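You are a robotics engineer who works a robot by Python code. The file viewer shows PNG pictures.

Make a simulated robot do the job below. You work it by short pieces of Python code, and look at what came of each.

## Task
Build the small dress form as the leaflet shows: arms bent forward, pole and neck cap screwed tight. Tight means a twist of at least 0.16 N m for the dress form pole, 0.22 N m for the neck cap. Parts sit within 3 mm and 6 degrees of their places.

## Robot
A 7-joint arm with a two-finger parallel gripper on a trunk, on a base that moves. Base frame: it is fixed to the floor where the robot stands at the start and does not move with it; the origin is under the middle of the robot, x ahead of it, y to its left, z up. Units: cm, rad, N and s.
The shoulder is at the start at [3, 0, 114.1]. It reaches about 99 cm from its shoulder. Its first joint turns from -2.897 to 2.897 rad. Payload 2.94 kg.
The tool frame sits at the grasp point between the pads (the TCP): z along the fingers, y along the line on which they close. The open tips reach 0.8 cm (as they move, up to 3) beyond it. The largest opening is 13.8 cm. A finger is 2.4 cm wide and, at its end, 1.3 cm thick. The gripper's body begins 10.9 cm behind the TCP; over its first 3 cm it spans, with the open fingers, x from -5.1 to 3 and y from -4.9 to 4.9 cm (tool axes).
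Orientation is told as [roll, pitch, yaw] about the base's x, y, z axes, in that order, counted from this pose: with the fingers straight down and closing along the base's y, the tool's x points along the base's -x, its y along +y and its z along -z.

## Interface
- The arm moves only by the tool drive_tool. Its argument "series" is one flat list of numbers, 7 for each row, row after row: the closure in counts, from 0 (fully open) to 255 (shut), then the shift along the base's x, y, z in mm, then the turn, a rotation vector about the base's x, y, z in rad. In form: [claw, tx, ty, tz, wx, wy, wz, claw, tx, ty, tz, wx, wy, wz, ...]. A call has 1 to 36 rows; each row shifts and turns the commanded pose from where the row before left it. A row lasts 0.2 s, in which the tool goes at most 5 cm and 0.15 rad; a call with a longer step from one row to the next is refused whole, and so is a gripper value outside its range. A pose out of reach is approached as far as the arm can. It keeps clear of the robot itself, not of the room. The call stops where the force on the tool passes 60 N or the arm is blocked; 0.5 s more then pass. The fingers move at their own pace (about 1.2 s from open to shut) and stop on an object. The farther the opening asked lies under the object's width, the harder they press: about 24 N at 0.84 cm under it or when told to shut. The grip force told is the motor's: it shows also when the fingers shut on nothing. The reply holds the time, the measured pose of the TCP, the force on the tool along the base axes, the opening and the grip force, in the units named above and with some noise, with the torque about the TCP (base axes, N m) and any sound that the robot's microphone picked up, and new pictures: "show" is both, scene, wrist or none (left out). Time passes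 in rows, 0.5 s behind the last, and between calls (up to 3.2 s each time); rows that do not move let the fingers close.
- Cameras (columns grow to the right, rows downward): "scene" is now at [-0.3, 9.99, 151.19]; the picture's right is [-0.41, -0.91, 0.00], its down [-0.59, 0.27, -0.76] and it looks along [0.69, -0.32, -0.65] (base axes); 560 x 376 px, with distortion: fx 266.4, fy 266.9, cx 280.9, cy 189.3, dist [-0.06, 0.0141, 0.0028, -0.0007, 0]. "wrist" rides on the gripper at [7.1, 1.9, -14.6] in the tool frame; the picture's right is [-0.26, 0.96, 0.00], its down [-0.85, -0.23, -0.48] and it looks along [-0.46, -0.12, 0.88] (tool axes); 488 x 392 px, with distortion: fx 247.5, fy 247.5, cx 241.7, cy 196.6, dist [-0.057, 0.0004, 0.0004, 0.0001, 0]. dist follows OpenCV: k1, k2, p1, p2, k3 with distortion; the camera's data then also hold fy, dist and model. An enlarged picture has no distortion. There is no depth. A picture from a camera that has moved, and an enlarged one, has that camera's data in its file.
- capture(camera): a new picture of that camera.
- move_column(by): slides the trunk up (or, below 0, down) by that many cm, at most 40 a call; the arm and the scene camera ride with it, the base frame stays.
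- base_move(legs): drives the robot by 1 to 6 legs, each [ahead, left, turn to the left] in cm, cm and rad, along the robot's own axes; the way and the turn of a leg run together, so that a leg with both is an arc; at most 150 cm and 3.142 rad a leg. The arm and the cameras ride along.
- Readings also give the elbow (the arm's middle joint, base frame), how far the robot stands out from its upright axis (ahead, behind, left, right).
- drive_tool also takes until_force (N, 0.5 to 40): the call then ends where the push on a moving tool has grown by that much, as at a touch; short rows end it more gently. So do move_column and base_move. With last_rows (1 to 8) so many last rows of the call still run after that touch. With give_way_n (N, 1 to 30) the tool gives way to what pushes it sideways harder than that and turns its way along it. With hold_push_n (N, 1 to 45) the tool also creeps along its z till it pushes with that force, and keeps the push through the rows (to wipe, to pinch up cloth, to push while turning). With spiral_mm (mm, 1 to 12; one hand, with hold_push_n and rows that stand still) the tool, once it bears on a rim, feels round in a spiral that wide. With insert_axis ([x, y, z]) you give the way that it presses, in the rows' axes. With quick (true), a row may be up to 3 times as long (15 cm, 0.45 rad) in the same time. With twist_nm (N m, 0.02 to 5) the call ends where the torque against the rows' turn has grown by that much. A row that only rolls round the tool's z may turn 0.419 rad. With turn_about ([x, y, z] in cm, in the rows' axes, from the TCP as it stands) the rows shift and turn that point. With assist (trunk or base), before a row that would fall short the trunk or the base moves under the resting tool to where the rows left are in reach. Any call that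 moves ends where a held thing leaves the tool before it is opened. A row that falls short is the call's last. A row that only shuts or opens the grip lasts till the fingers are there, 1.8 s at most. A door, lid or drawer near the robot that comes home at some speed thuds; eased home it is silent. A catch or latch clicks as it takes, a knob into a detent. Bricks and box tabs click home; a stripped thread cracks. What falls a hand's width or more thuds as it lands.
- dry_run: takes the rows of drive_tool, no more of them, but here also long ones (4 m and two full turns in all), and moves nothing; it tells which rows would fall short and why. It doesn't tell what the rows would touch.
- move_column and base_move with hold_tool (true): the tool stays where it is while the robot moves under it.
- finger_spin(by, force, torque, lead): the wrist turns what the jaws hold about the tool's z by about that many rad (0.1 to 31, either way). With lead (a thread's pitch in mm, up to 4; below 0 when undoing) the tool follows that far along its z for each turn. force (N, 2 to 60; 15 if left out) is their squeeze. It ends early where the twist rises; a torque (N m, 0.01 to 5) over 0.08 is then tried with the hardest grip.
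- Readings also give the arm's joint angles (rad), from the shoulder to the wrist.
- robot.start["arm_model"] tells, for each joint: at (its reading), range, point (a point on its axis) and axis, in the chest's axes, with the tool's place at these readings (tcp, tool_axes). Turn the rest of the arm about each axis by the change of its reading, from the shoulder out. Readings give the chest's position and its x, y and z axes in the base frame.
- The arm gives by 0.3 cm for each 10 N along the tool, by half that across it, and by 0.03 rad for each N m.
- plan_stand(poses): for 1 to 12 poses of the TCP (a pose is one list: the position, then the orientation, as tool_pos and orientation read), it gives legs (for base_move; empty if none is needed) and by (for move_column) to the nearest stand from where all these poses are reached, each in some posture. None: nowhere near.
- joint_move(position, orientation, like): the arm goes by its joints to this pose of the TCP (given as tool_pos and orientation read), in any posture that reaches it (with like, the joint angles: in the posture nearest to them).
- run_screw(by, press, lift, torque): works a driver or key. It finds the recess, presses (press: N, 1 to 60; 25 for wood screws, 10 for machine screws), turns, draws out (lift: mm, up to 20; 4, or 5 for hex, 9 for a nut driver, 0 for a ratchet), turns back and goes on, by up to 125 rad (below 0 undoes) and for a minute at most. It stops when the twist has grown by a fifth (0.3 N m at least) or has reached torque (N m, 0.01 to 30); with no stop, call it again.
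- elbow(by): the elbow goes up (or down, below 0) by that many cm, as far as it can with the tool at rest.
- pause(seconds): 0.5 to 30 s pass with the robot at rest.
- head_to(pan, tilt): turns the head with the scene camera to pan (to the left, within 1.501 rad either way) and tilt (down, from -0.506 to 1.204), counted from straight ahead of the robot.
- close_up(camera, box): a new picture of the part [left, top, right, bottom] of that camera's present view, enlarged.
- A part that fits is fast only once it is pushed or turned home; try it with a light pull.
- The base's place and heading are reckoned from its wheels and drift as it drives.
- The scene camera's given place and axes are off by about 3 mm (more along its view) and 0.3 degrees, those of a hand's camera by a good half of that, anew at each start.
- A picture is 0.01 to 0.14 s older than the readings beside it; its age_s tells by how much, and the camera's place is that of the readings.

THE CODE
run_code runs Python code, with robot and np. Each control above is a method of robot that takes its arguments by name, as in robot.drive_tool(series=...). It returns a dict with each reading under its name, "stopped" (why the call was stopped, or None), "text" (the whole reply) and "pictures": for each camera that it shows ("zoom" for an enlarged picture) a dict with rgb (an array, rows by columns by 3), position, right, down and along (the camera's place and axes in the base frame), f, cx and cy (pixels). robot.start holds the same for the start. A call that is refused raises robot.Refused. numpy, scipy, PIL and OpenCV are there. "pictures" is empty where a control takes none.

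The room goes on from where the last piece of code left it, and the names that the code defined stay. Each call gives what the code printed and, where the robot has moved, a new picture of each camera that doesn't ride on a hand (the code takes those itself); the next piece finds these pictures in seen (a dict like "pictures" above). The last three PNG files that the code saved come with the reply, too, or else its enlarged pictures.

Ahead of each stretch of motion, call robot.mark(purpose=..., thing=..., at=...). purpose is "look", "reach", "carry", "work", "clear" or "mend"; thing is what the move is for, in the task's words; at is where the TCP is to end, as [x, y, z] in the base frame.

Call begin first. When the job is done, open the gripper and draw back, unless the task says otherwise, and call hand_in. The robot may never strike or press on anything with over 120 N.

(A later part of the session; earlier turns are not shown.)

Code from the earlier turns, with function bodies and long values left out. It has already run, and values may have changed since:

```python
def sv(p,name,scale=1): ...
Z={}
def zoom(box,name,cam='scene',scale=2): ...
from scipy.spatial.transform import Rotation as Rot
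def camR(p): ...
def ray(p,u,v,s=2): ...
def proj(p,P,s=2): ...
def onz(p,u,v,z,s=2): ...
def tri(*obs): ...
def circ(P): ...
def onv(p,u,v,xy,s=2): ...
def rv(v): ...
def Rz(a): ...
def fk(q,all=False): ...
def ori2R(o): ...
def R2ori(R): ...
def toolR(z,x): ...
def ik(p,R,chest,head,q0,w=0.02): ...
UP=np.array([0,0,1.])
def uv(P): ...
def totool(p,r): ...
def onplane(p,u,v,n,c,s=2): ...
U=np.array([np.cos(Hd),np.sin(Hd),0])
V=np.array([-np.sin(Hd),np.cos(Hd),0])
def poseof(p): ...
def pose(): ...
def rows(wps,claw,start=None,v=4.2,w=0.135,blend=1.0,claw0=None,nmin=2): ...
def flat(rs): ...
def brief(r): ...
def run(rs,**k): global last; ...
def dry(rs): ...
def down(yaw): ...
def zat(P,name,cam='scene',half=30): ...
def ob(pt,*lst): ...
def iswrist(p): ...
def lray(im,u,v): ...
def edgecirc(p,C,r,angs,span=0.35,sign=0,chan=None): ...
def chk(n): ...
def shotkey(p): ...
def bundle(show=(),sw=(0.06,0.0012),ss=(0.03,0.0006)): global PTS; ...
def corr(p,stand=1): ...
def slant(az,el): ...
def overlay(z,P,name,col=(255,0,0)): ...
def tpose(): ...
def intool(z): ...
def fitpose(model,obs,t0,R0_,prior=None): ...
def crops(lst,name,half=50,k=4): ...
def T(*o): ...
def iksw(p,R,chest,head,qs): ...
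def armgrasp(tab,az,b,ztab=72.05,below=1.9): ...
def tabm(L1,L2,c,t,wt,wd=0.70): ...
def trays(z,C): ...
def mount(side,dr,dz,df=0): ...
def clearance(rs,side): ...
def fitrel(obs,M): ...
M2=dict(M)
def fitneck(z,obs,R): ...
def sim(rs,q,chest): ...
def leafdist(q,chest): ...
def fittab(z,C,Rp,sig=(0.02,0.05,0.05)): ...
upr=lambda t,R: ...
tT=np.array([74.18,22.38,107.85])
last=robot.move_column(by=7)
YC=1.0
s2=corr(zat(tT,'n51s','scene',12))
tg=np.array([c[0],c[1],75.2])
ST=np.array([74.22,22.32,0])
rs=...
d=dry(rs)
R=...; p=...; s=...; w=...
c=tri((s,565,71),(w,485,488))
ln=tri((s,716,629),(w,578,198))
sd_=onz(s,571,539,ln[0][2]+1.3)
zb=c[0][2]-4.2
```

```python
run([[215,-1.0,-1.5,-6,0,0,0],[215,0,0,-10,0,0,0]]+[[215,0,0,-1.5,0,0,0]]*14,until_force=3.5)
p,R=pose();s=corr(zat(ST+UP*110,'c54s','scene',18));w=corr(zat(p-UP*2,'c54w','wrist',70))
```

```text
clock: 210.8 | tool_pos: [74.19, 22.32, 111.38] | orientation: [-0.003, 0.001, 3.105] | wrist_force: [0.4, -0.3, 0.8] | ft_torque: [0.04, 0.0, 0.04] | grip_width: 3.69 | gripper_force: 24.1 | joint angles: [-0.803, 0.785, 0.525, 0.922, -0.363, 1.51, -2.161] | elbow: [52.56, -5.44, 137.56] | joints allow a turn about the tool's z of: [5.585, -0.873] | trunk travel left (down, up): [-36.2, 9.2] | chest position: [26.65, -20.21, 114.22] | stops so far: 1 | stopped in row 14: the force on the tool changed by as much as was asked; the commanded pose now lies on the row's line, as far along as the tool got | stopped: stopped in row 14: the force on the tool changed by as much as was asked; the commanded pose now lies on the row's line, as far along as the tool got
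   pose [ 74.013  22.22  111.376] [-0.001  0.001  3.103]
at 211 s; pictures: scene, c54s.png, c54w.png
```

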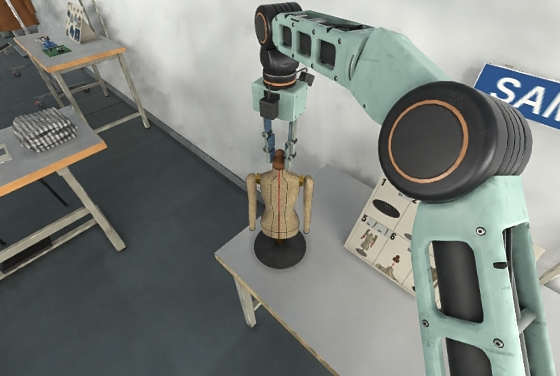

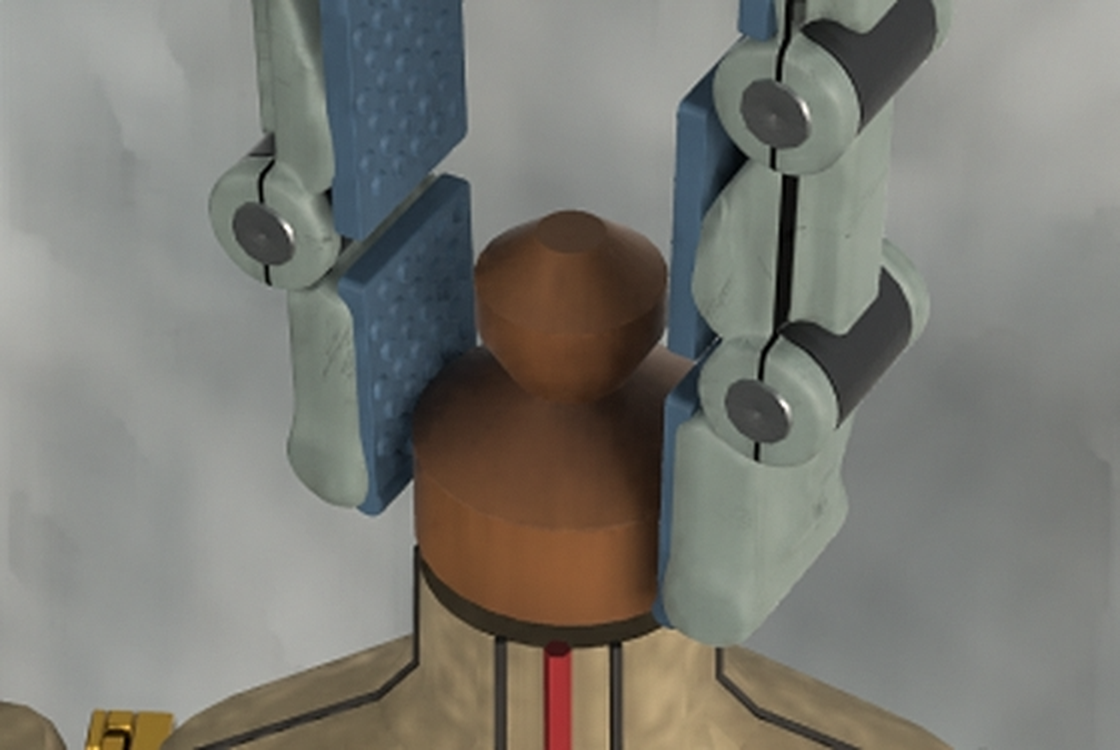

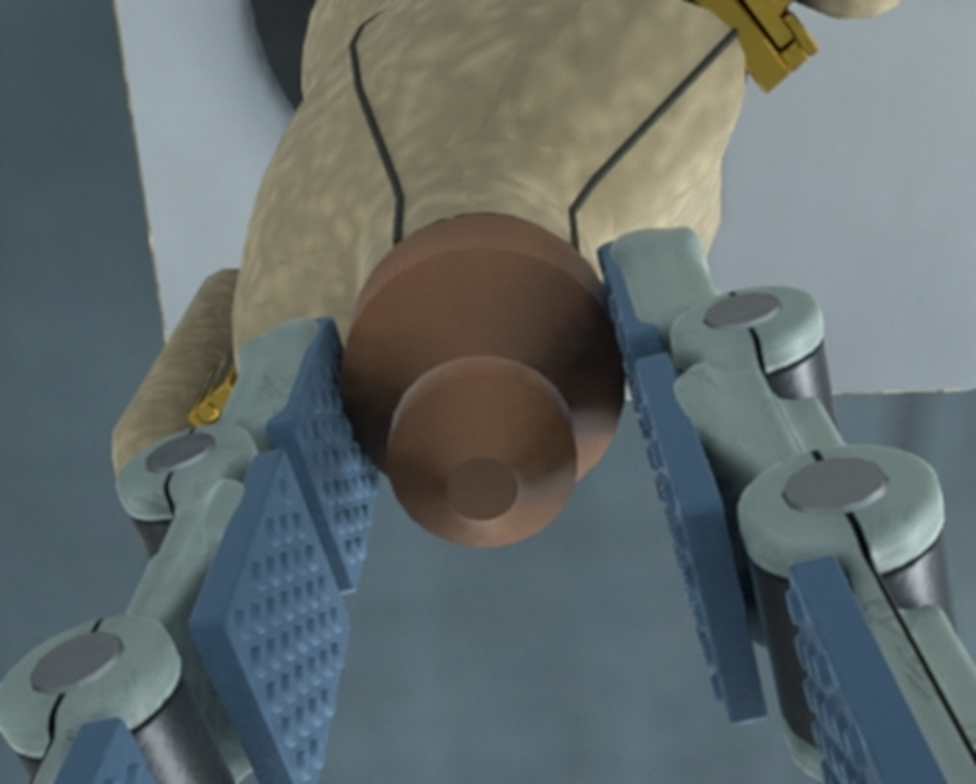

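```python
robot.mark(purpose='work',thing='neck cap',at=[74.15,22.3,110.9])
run([[215,0,0,0,0,0,0]]*2+[[215,0,0,0,0,0,-0.3]]*11,hold_push_n=5,twist_nm=0.2)
s=corr(zat(ST+UP*110,'c55s','scene',18));p,R=pose();w=corr(zat(p-UP*2,'c55w','wrist',70))
```

```text
clock: 213.8 | tool_pos: [74.17, 22.24, 111.36] | orientation: [0.001, -0.003, -0.194] | wrist_force: [2.0, 2.9, 4.7] | ft_torque: [0.08, -0.11, 0.01] | grip_width: 3.69 | gripper_force: 23.5 | joint angles: [-1.068, 0.742, -0.061, 0.922, 0.04, 1.473, 0.944] | elbow: [48.68, -1.89, 138.53] | joints allow a turn about the tool's z of: [2.269, -4.189] | trunk travel left (down, up): [-36.2, 9.2] | chest position: [26.65, -20.21, 114.22] | stops so far: 1 | stopped: None
   pose [ 74.393  22.29  111.278] [ 0.004 -0.004 -0.196]
at 214 s; pictures: scene, c55s.png, c55w.png
```

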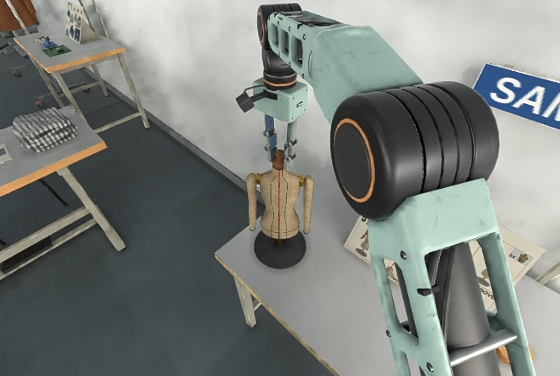

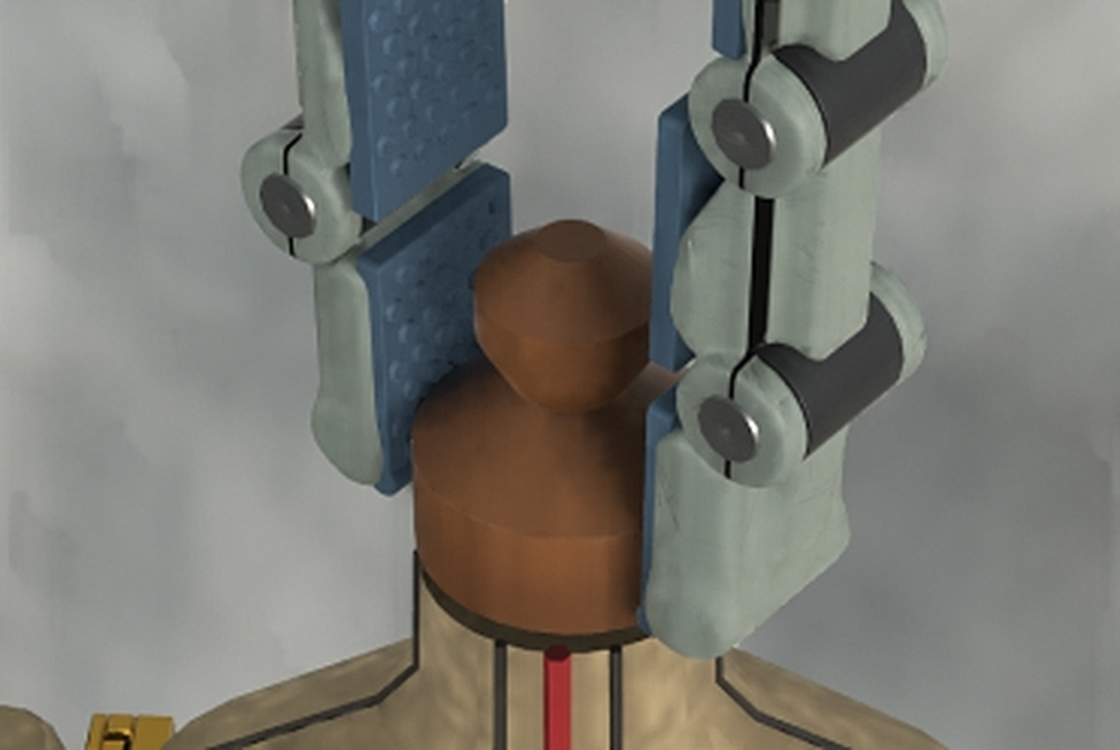

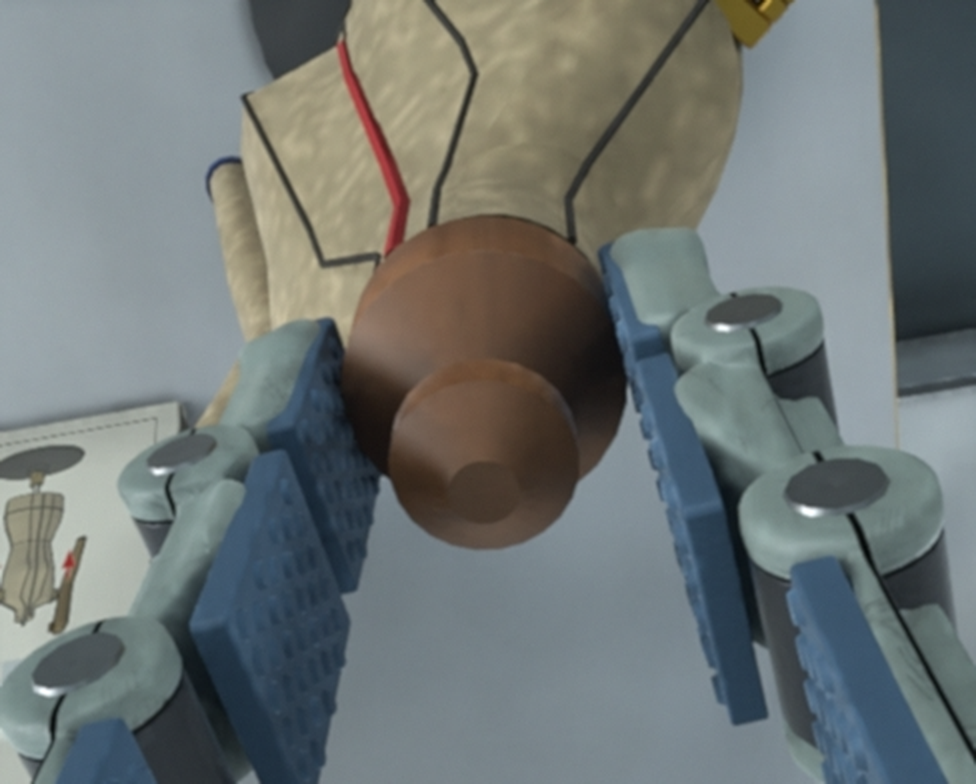

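```python
run([[215,0.25,0.35,1.0,0,0,0]])
last=robot.finger_spin(by=30,force=12,torque=0.31,lead=1.25);brief(last)
p,R=pose();print(p);s=corr(zat(ST+UP*109,'c56s','scene',18));s=corr(zat(tT-UP*13,'t56s','scene',62))
```

```text
clock: 214.3 | tool_pos: [74.17, 22.25, 111.36] | orientation: [0.001, -0.001, -0.194] | wrist_force: [2.4, 1.3, 1.8] | ft_torque: [0.08, -0.08, 0.02] | grip_width: 3.69 | gripper_force: 24.0 | joint angles: [-1.068, 0.745, -0.061, 0.916, 0.042, 1.478, 0.944] | elbow: [48.48, -2.02, 138.37] | joints allow a turn about the tool's z of: [2.269, -4.189] | trunk travel left (down, up): [-36.2, 9.2] | chest position: [26.66, -20.23, 114.22] | stops so far: 1 | stopped: None
   pose [ 74.266  22.328 111.305] [ 0.002  0.    -0.197]
clock: 272.5 | tool_pos: [74.14, 22.25, 110.8] | orientation: [0.001, 0.003, 0.729] | wrist_force: [-0.3, -0.3, 0.1] | mean force: [-0.13, 0.18, -0.31] | ft_torque: [-0.01, 0.0, 0.01] | grip_width: 5.53 | gripper_force: 0.0 | joint angles: [-0.927, 0.757, 0.241, 0.925, -0.162, 1.478, 0.12] | elbow: [50.53, -3.65, 138.1] | trunk travel left (down, up): [-36.2, 9.2] | chest position: [26.65, -20.22, 114.22] | stops so far: 1 | fingers rolled: 21.712 | strokes: 11 | stopped: the twist at the wrist rose to the torque asked for | stopped: the twist at the wrist rose to the torque asked for
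[ 74.06   22.255 110.95 ]
at 273 s; pictures: scene, c56s.png, t56s.png
```

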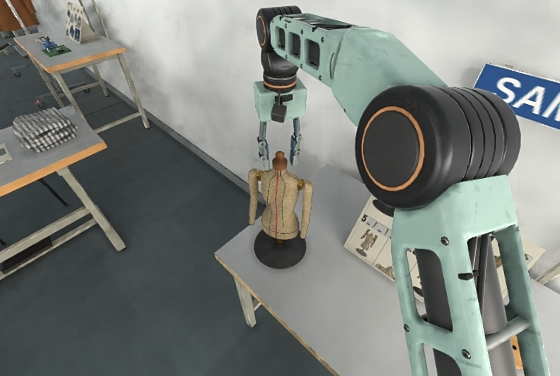

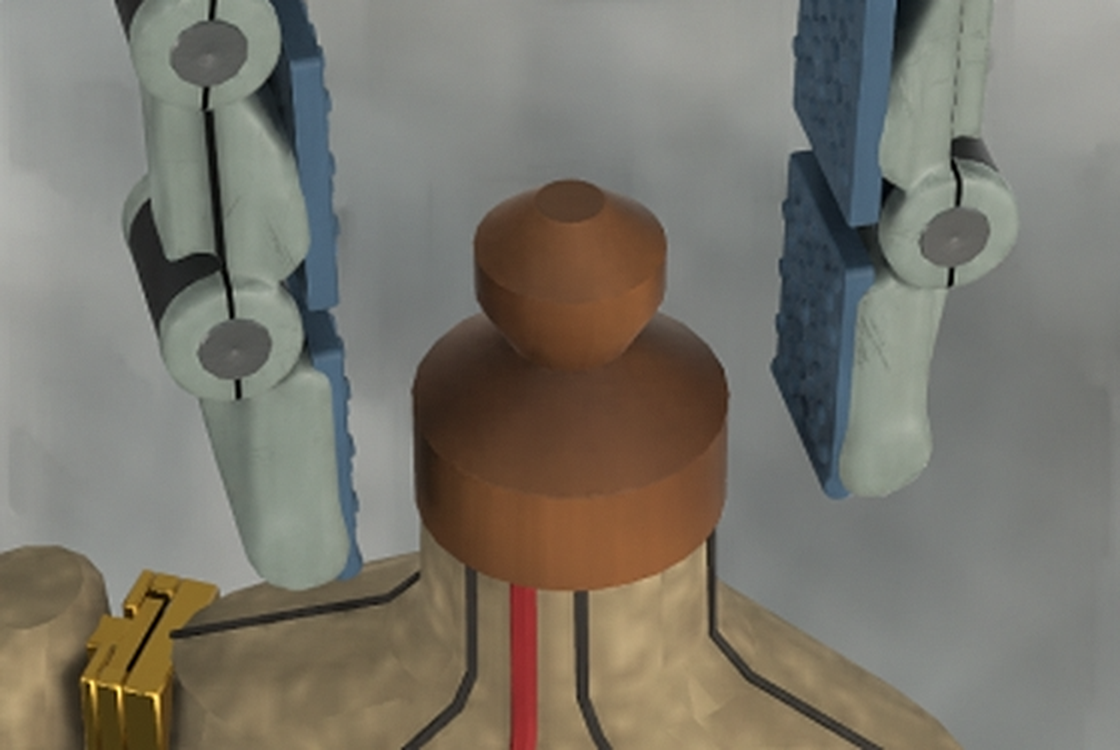

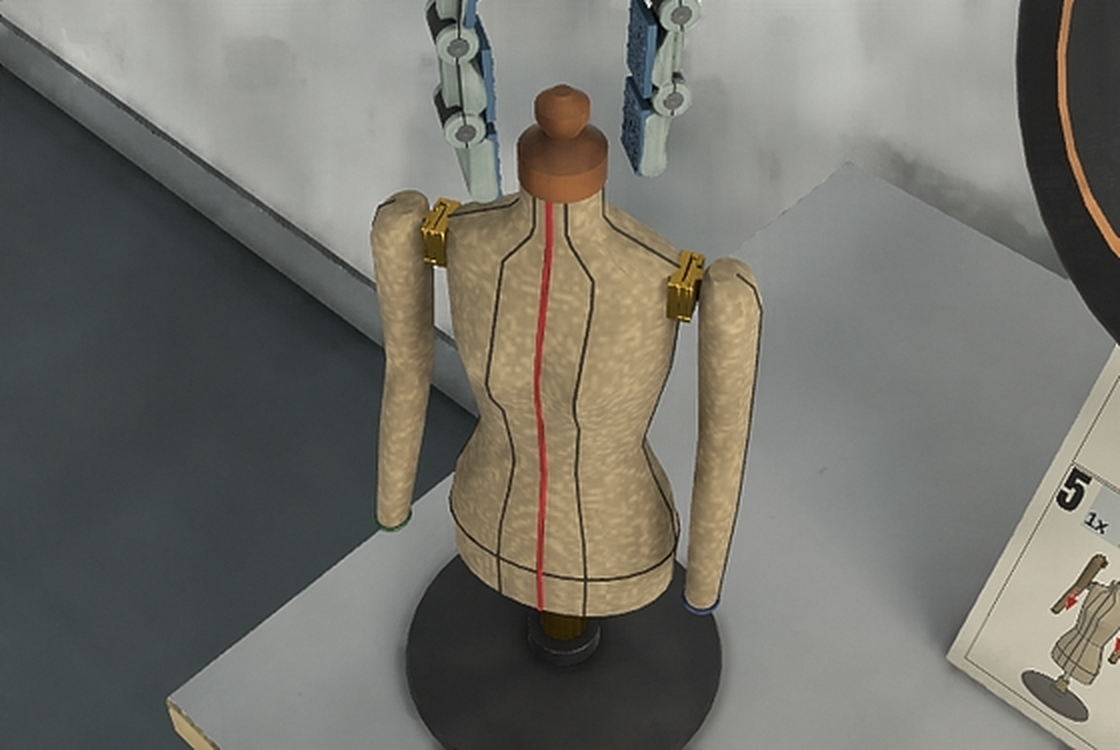

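```python
p,R=pose();tg=U*56+V*12+UP*119
robot.mark(purpose='clear',thing='neck cap',at=[float(x) for x in tg])
rs=rows([(p+UP*8.5,None),(tg,None)],40,claw0=130);d=dry(rs)
if 'every row is in reach' in d: run(rs)
zat(tT-UP*15,'f1','scene',66);zat(tT-UP*2,'f2','scene',26);zat(tT-UP*10,'f3','wrist',90)
```

```text
12 every row is in reach
clock: 275.4 | tool_pos: [57.13, -3.22, 118.94] | orientation: [0.003, -0.001, 0.73] | wrist_force: [0.3, -0.5, -0.3] | ft_torque: [-0.02, 0.0, 0.01] | grip_width: 11.68 | gripper_force: 0.0 | joint angles: [-0.63, -0.155, 0.18, 1.937, 0.033, 1.358, -0.201] | elbow: [27.14, -21.38, 150.01] | joints allow a turn about the tool's z of: [3.142, -2.793] | trunk travel left (down, up): [-36.2, 9.2] | chest position: [26.67, -20.21, 114.22] | stops so far: 1 | stopped: None
   pose [ 57.413  -3.287 118.817] [0.004 0.001 0.73 ]
at 275 s; pictures: scene, f1.png, f2.png, f3.png
```

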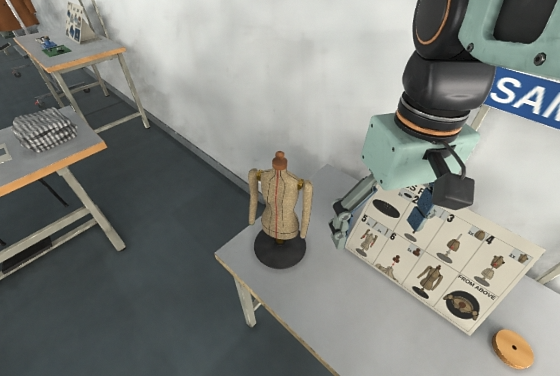

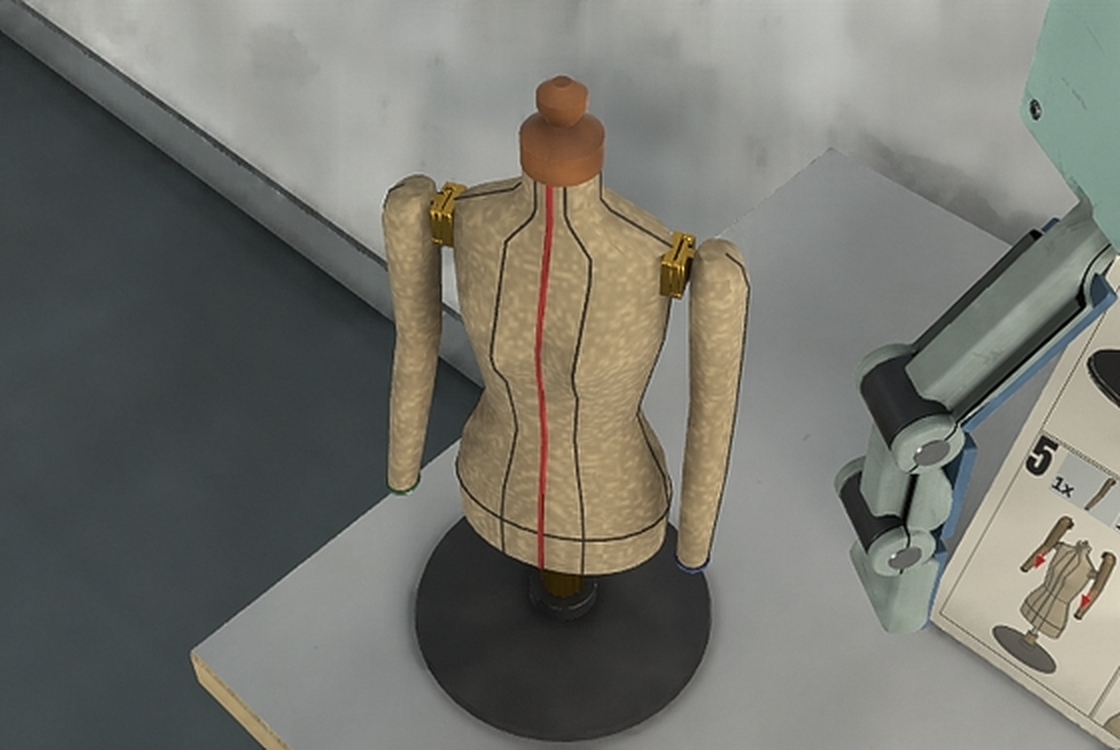

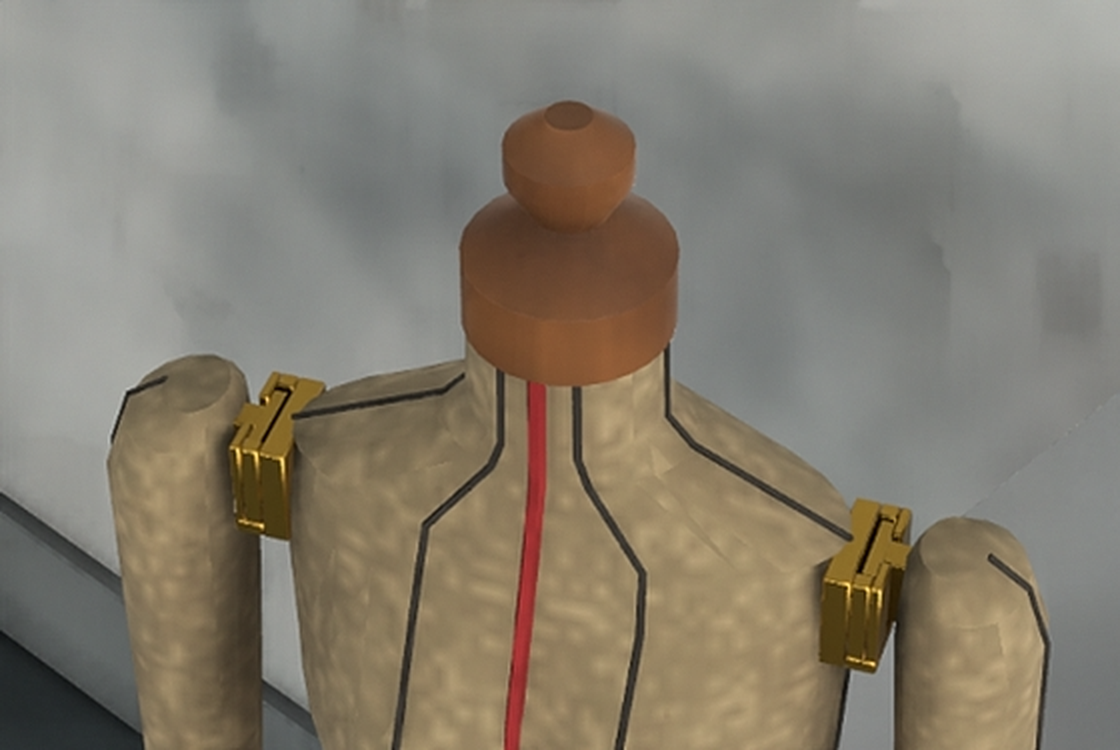

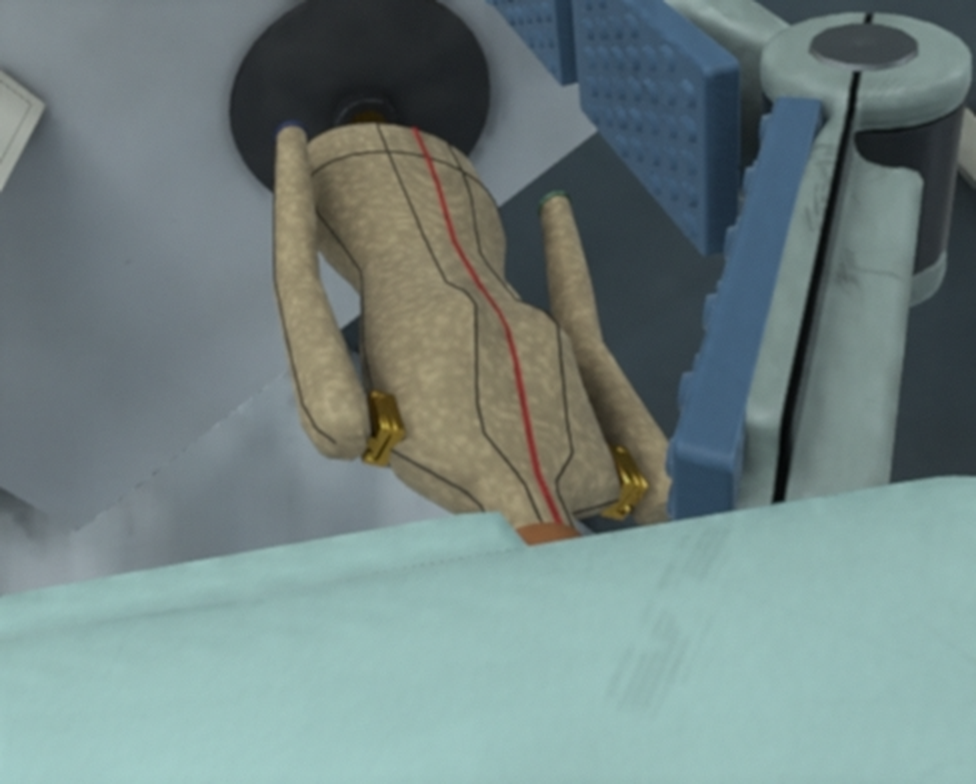

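```python
f1,f2,f3=corr(Z['f1']),corr(Z['f2']),corr(Z['f3'])
t3,R3=fitpose(M2,[('Rseam',f2,295,416),('Lseam',f2,852,538),('Rbot',f1,484,388),('Lbot',f1,638,413),('Lseam',f3,393,453),('Lbot',f3,360,265),('Lof',f2,880,591),('Rof',f2,231,447),('Lob',f2,911,509),('Rob',f2,274,373)],tT,Rz(np.radians(190)),upr)
print(t3,np.degrees(np.arctan2(R3[1,0],R3[0,0]))%360)
uu=np.array([0.988,0.145,-0.055]);aa=np.array([-0.145,0.989,-0.02]);nn=np.cross(uu,aa);dd=np.array([46.29,-59.77,72.99])-[64.25,-54.07,75.12];nom=np.array([-dd@aa,-dd@nn,dd@uu]);print('nominal ring from tab',nom)
for n,a,b,sg in [('L',(693,563),(292,130),1),('R',(403,485),(553,198),-1)]:
    P,e=tri((f1,*a),(f3,*b));l=R3.T@(P-t3)*[1,sg,1]-[0,5.57,-3.88];print(n,l,e,'deg',np.degrees(np.arccos(l@nom/np.linalg.norm(l)/np.linalg.norm(nom))))
print('cap top over neck',onv(f2,569,115,t3)[2]-t3[2])
```

```text
res mm [0.307 0.199 4.24  1.942 0.479 2.991 0.406 0.344 0.194 0.207]
[ 74.342  22.356 107.837] 190.22457033362056
nominal ring from tab [  2.991   3.209 -18.454]
L [  3.07    2.589 -18.987] [0.058 0.058] deg 2.074359660076994
R [  2.628   2.683 -19.535] [0.171 0.171] deg 2.507688980317995
cap top over neck 4.182805121527082
at 275 s; pictures: none, as the robot has not moved
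```

Request:
hand_in()

```text
Handed in.
```

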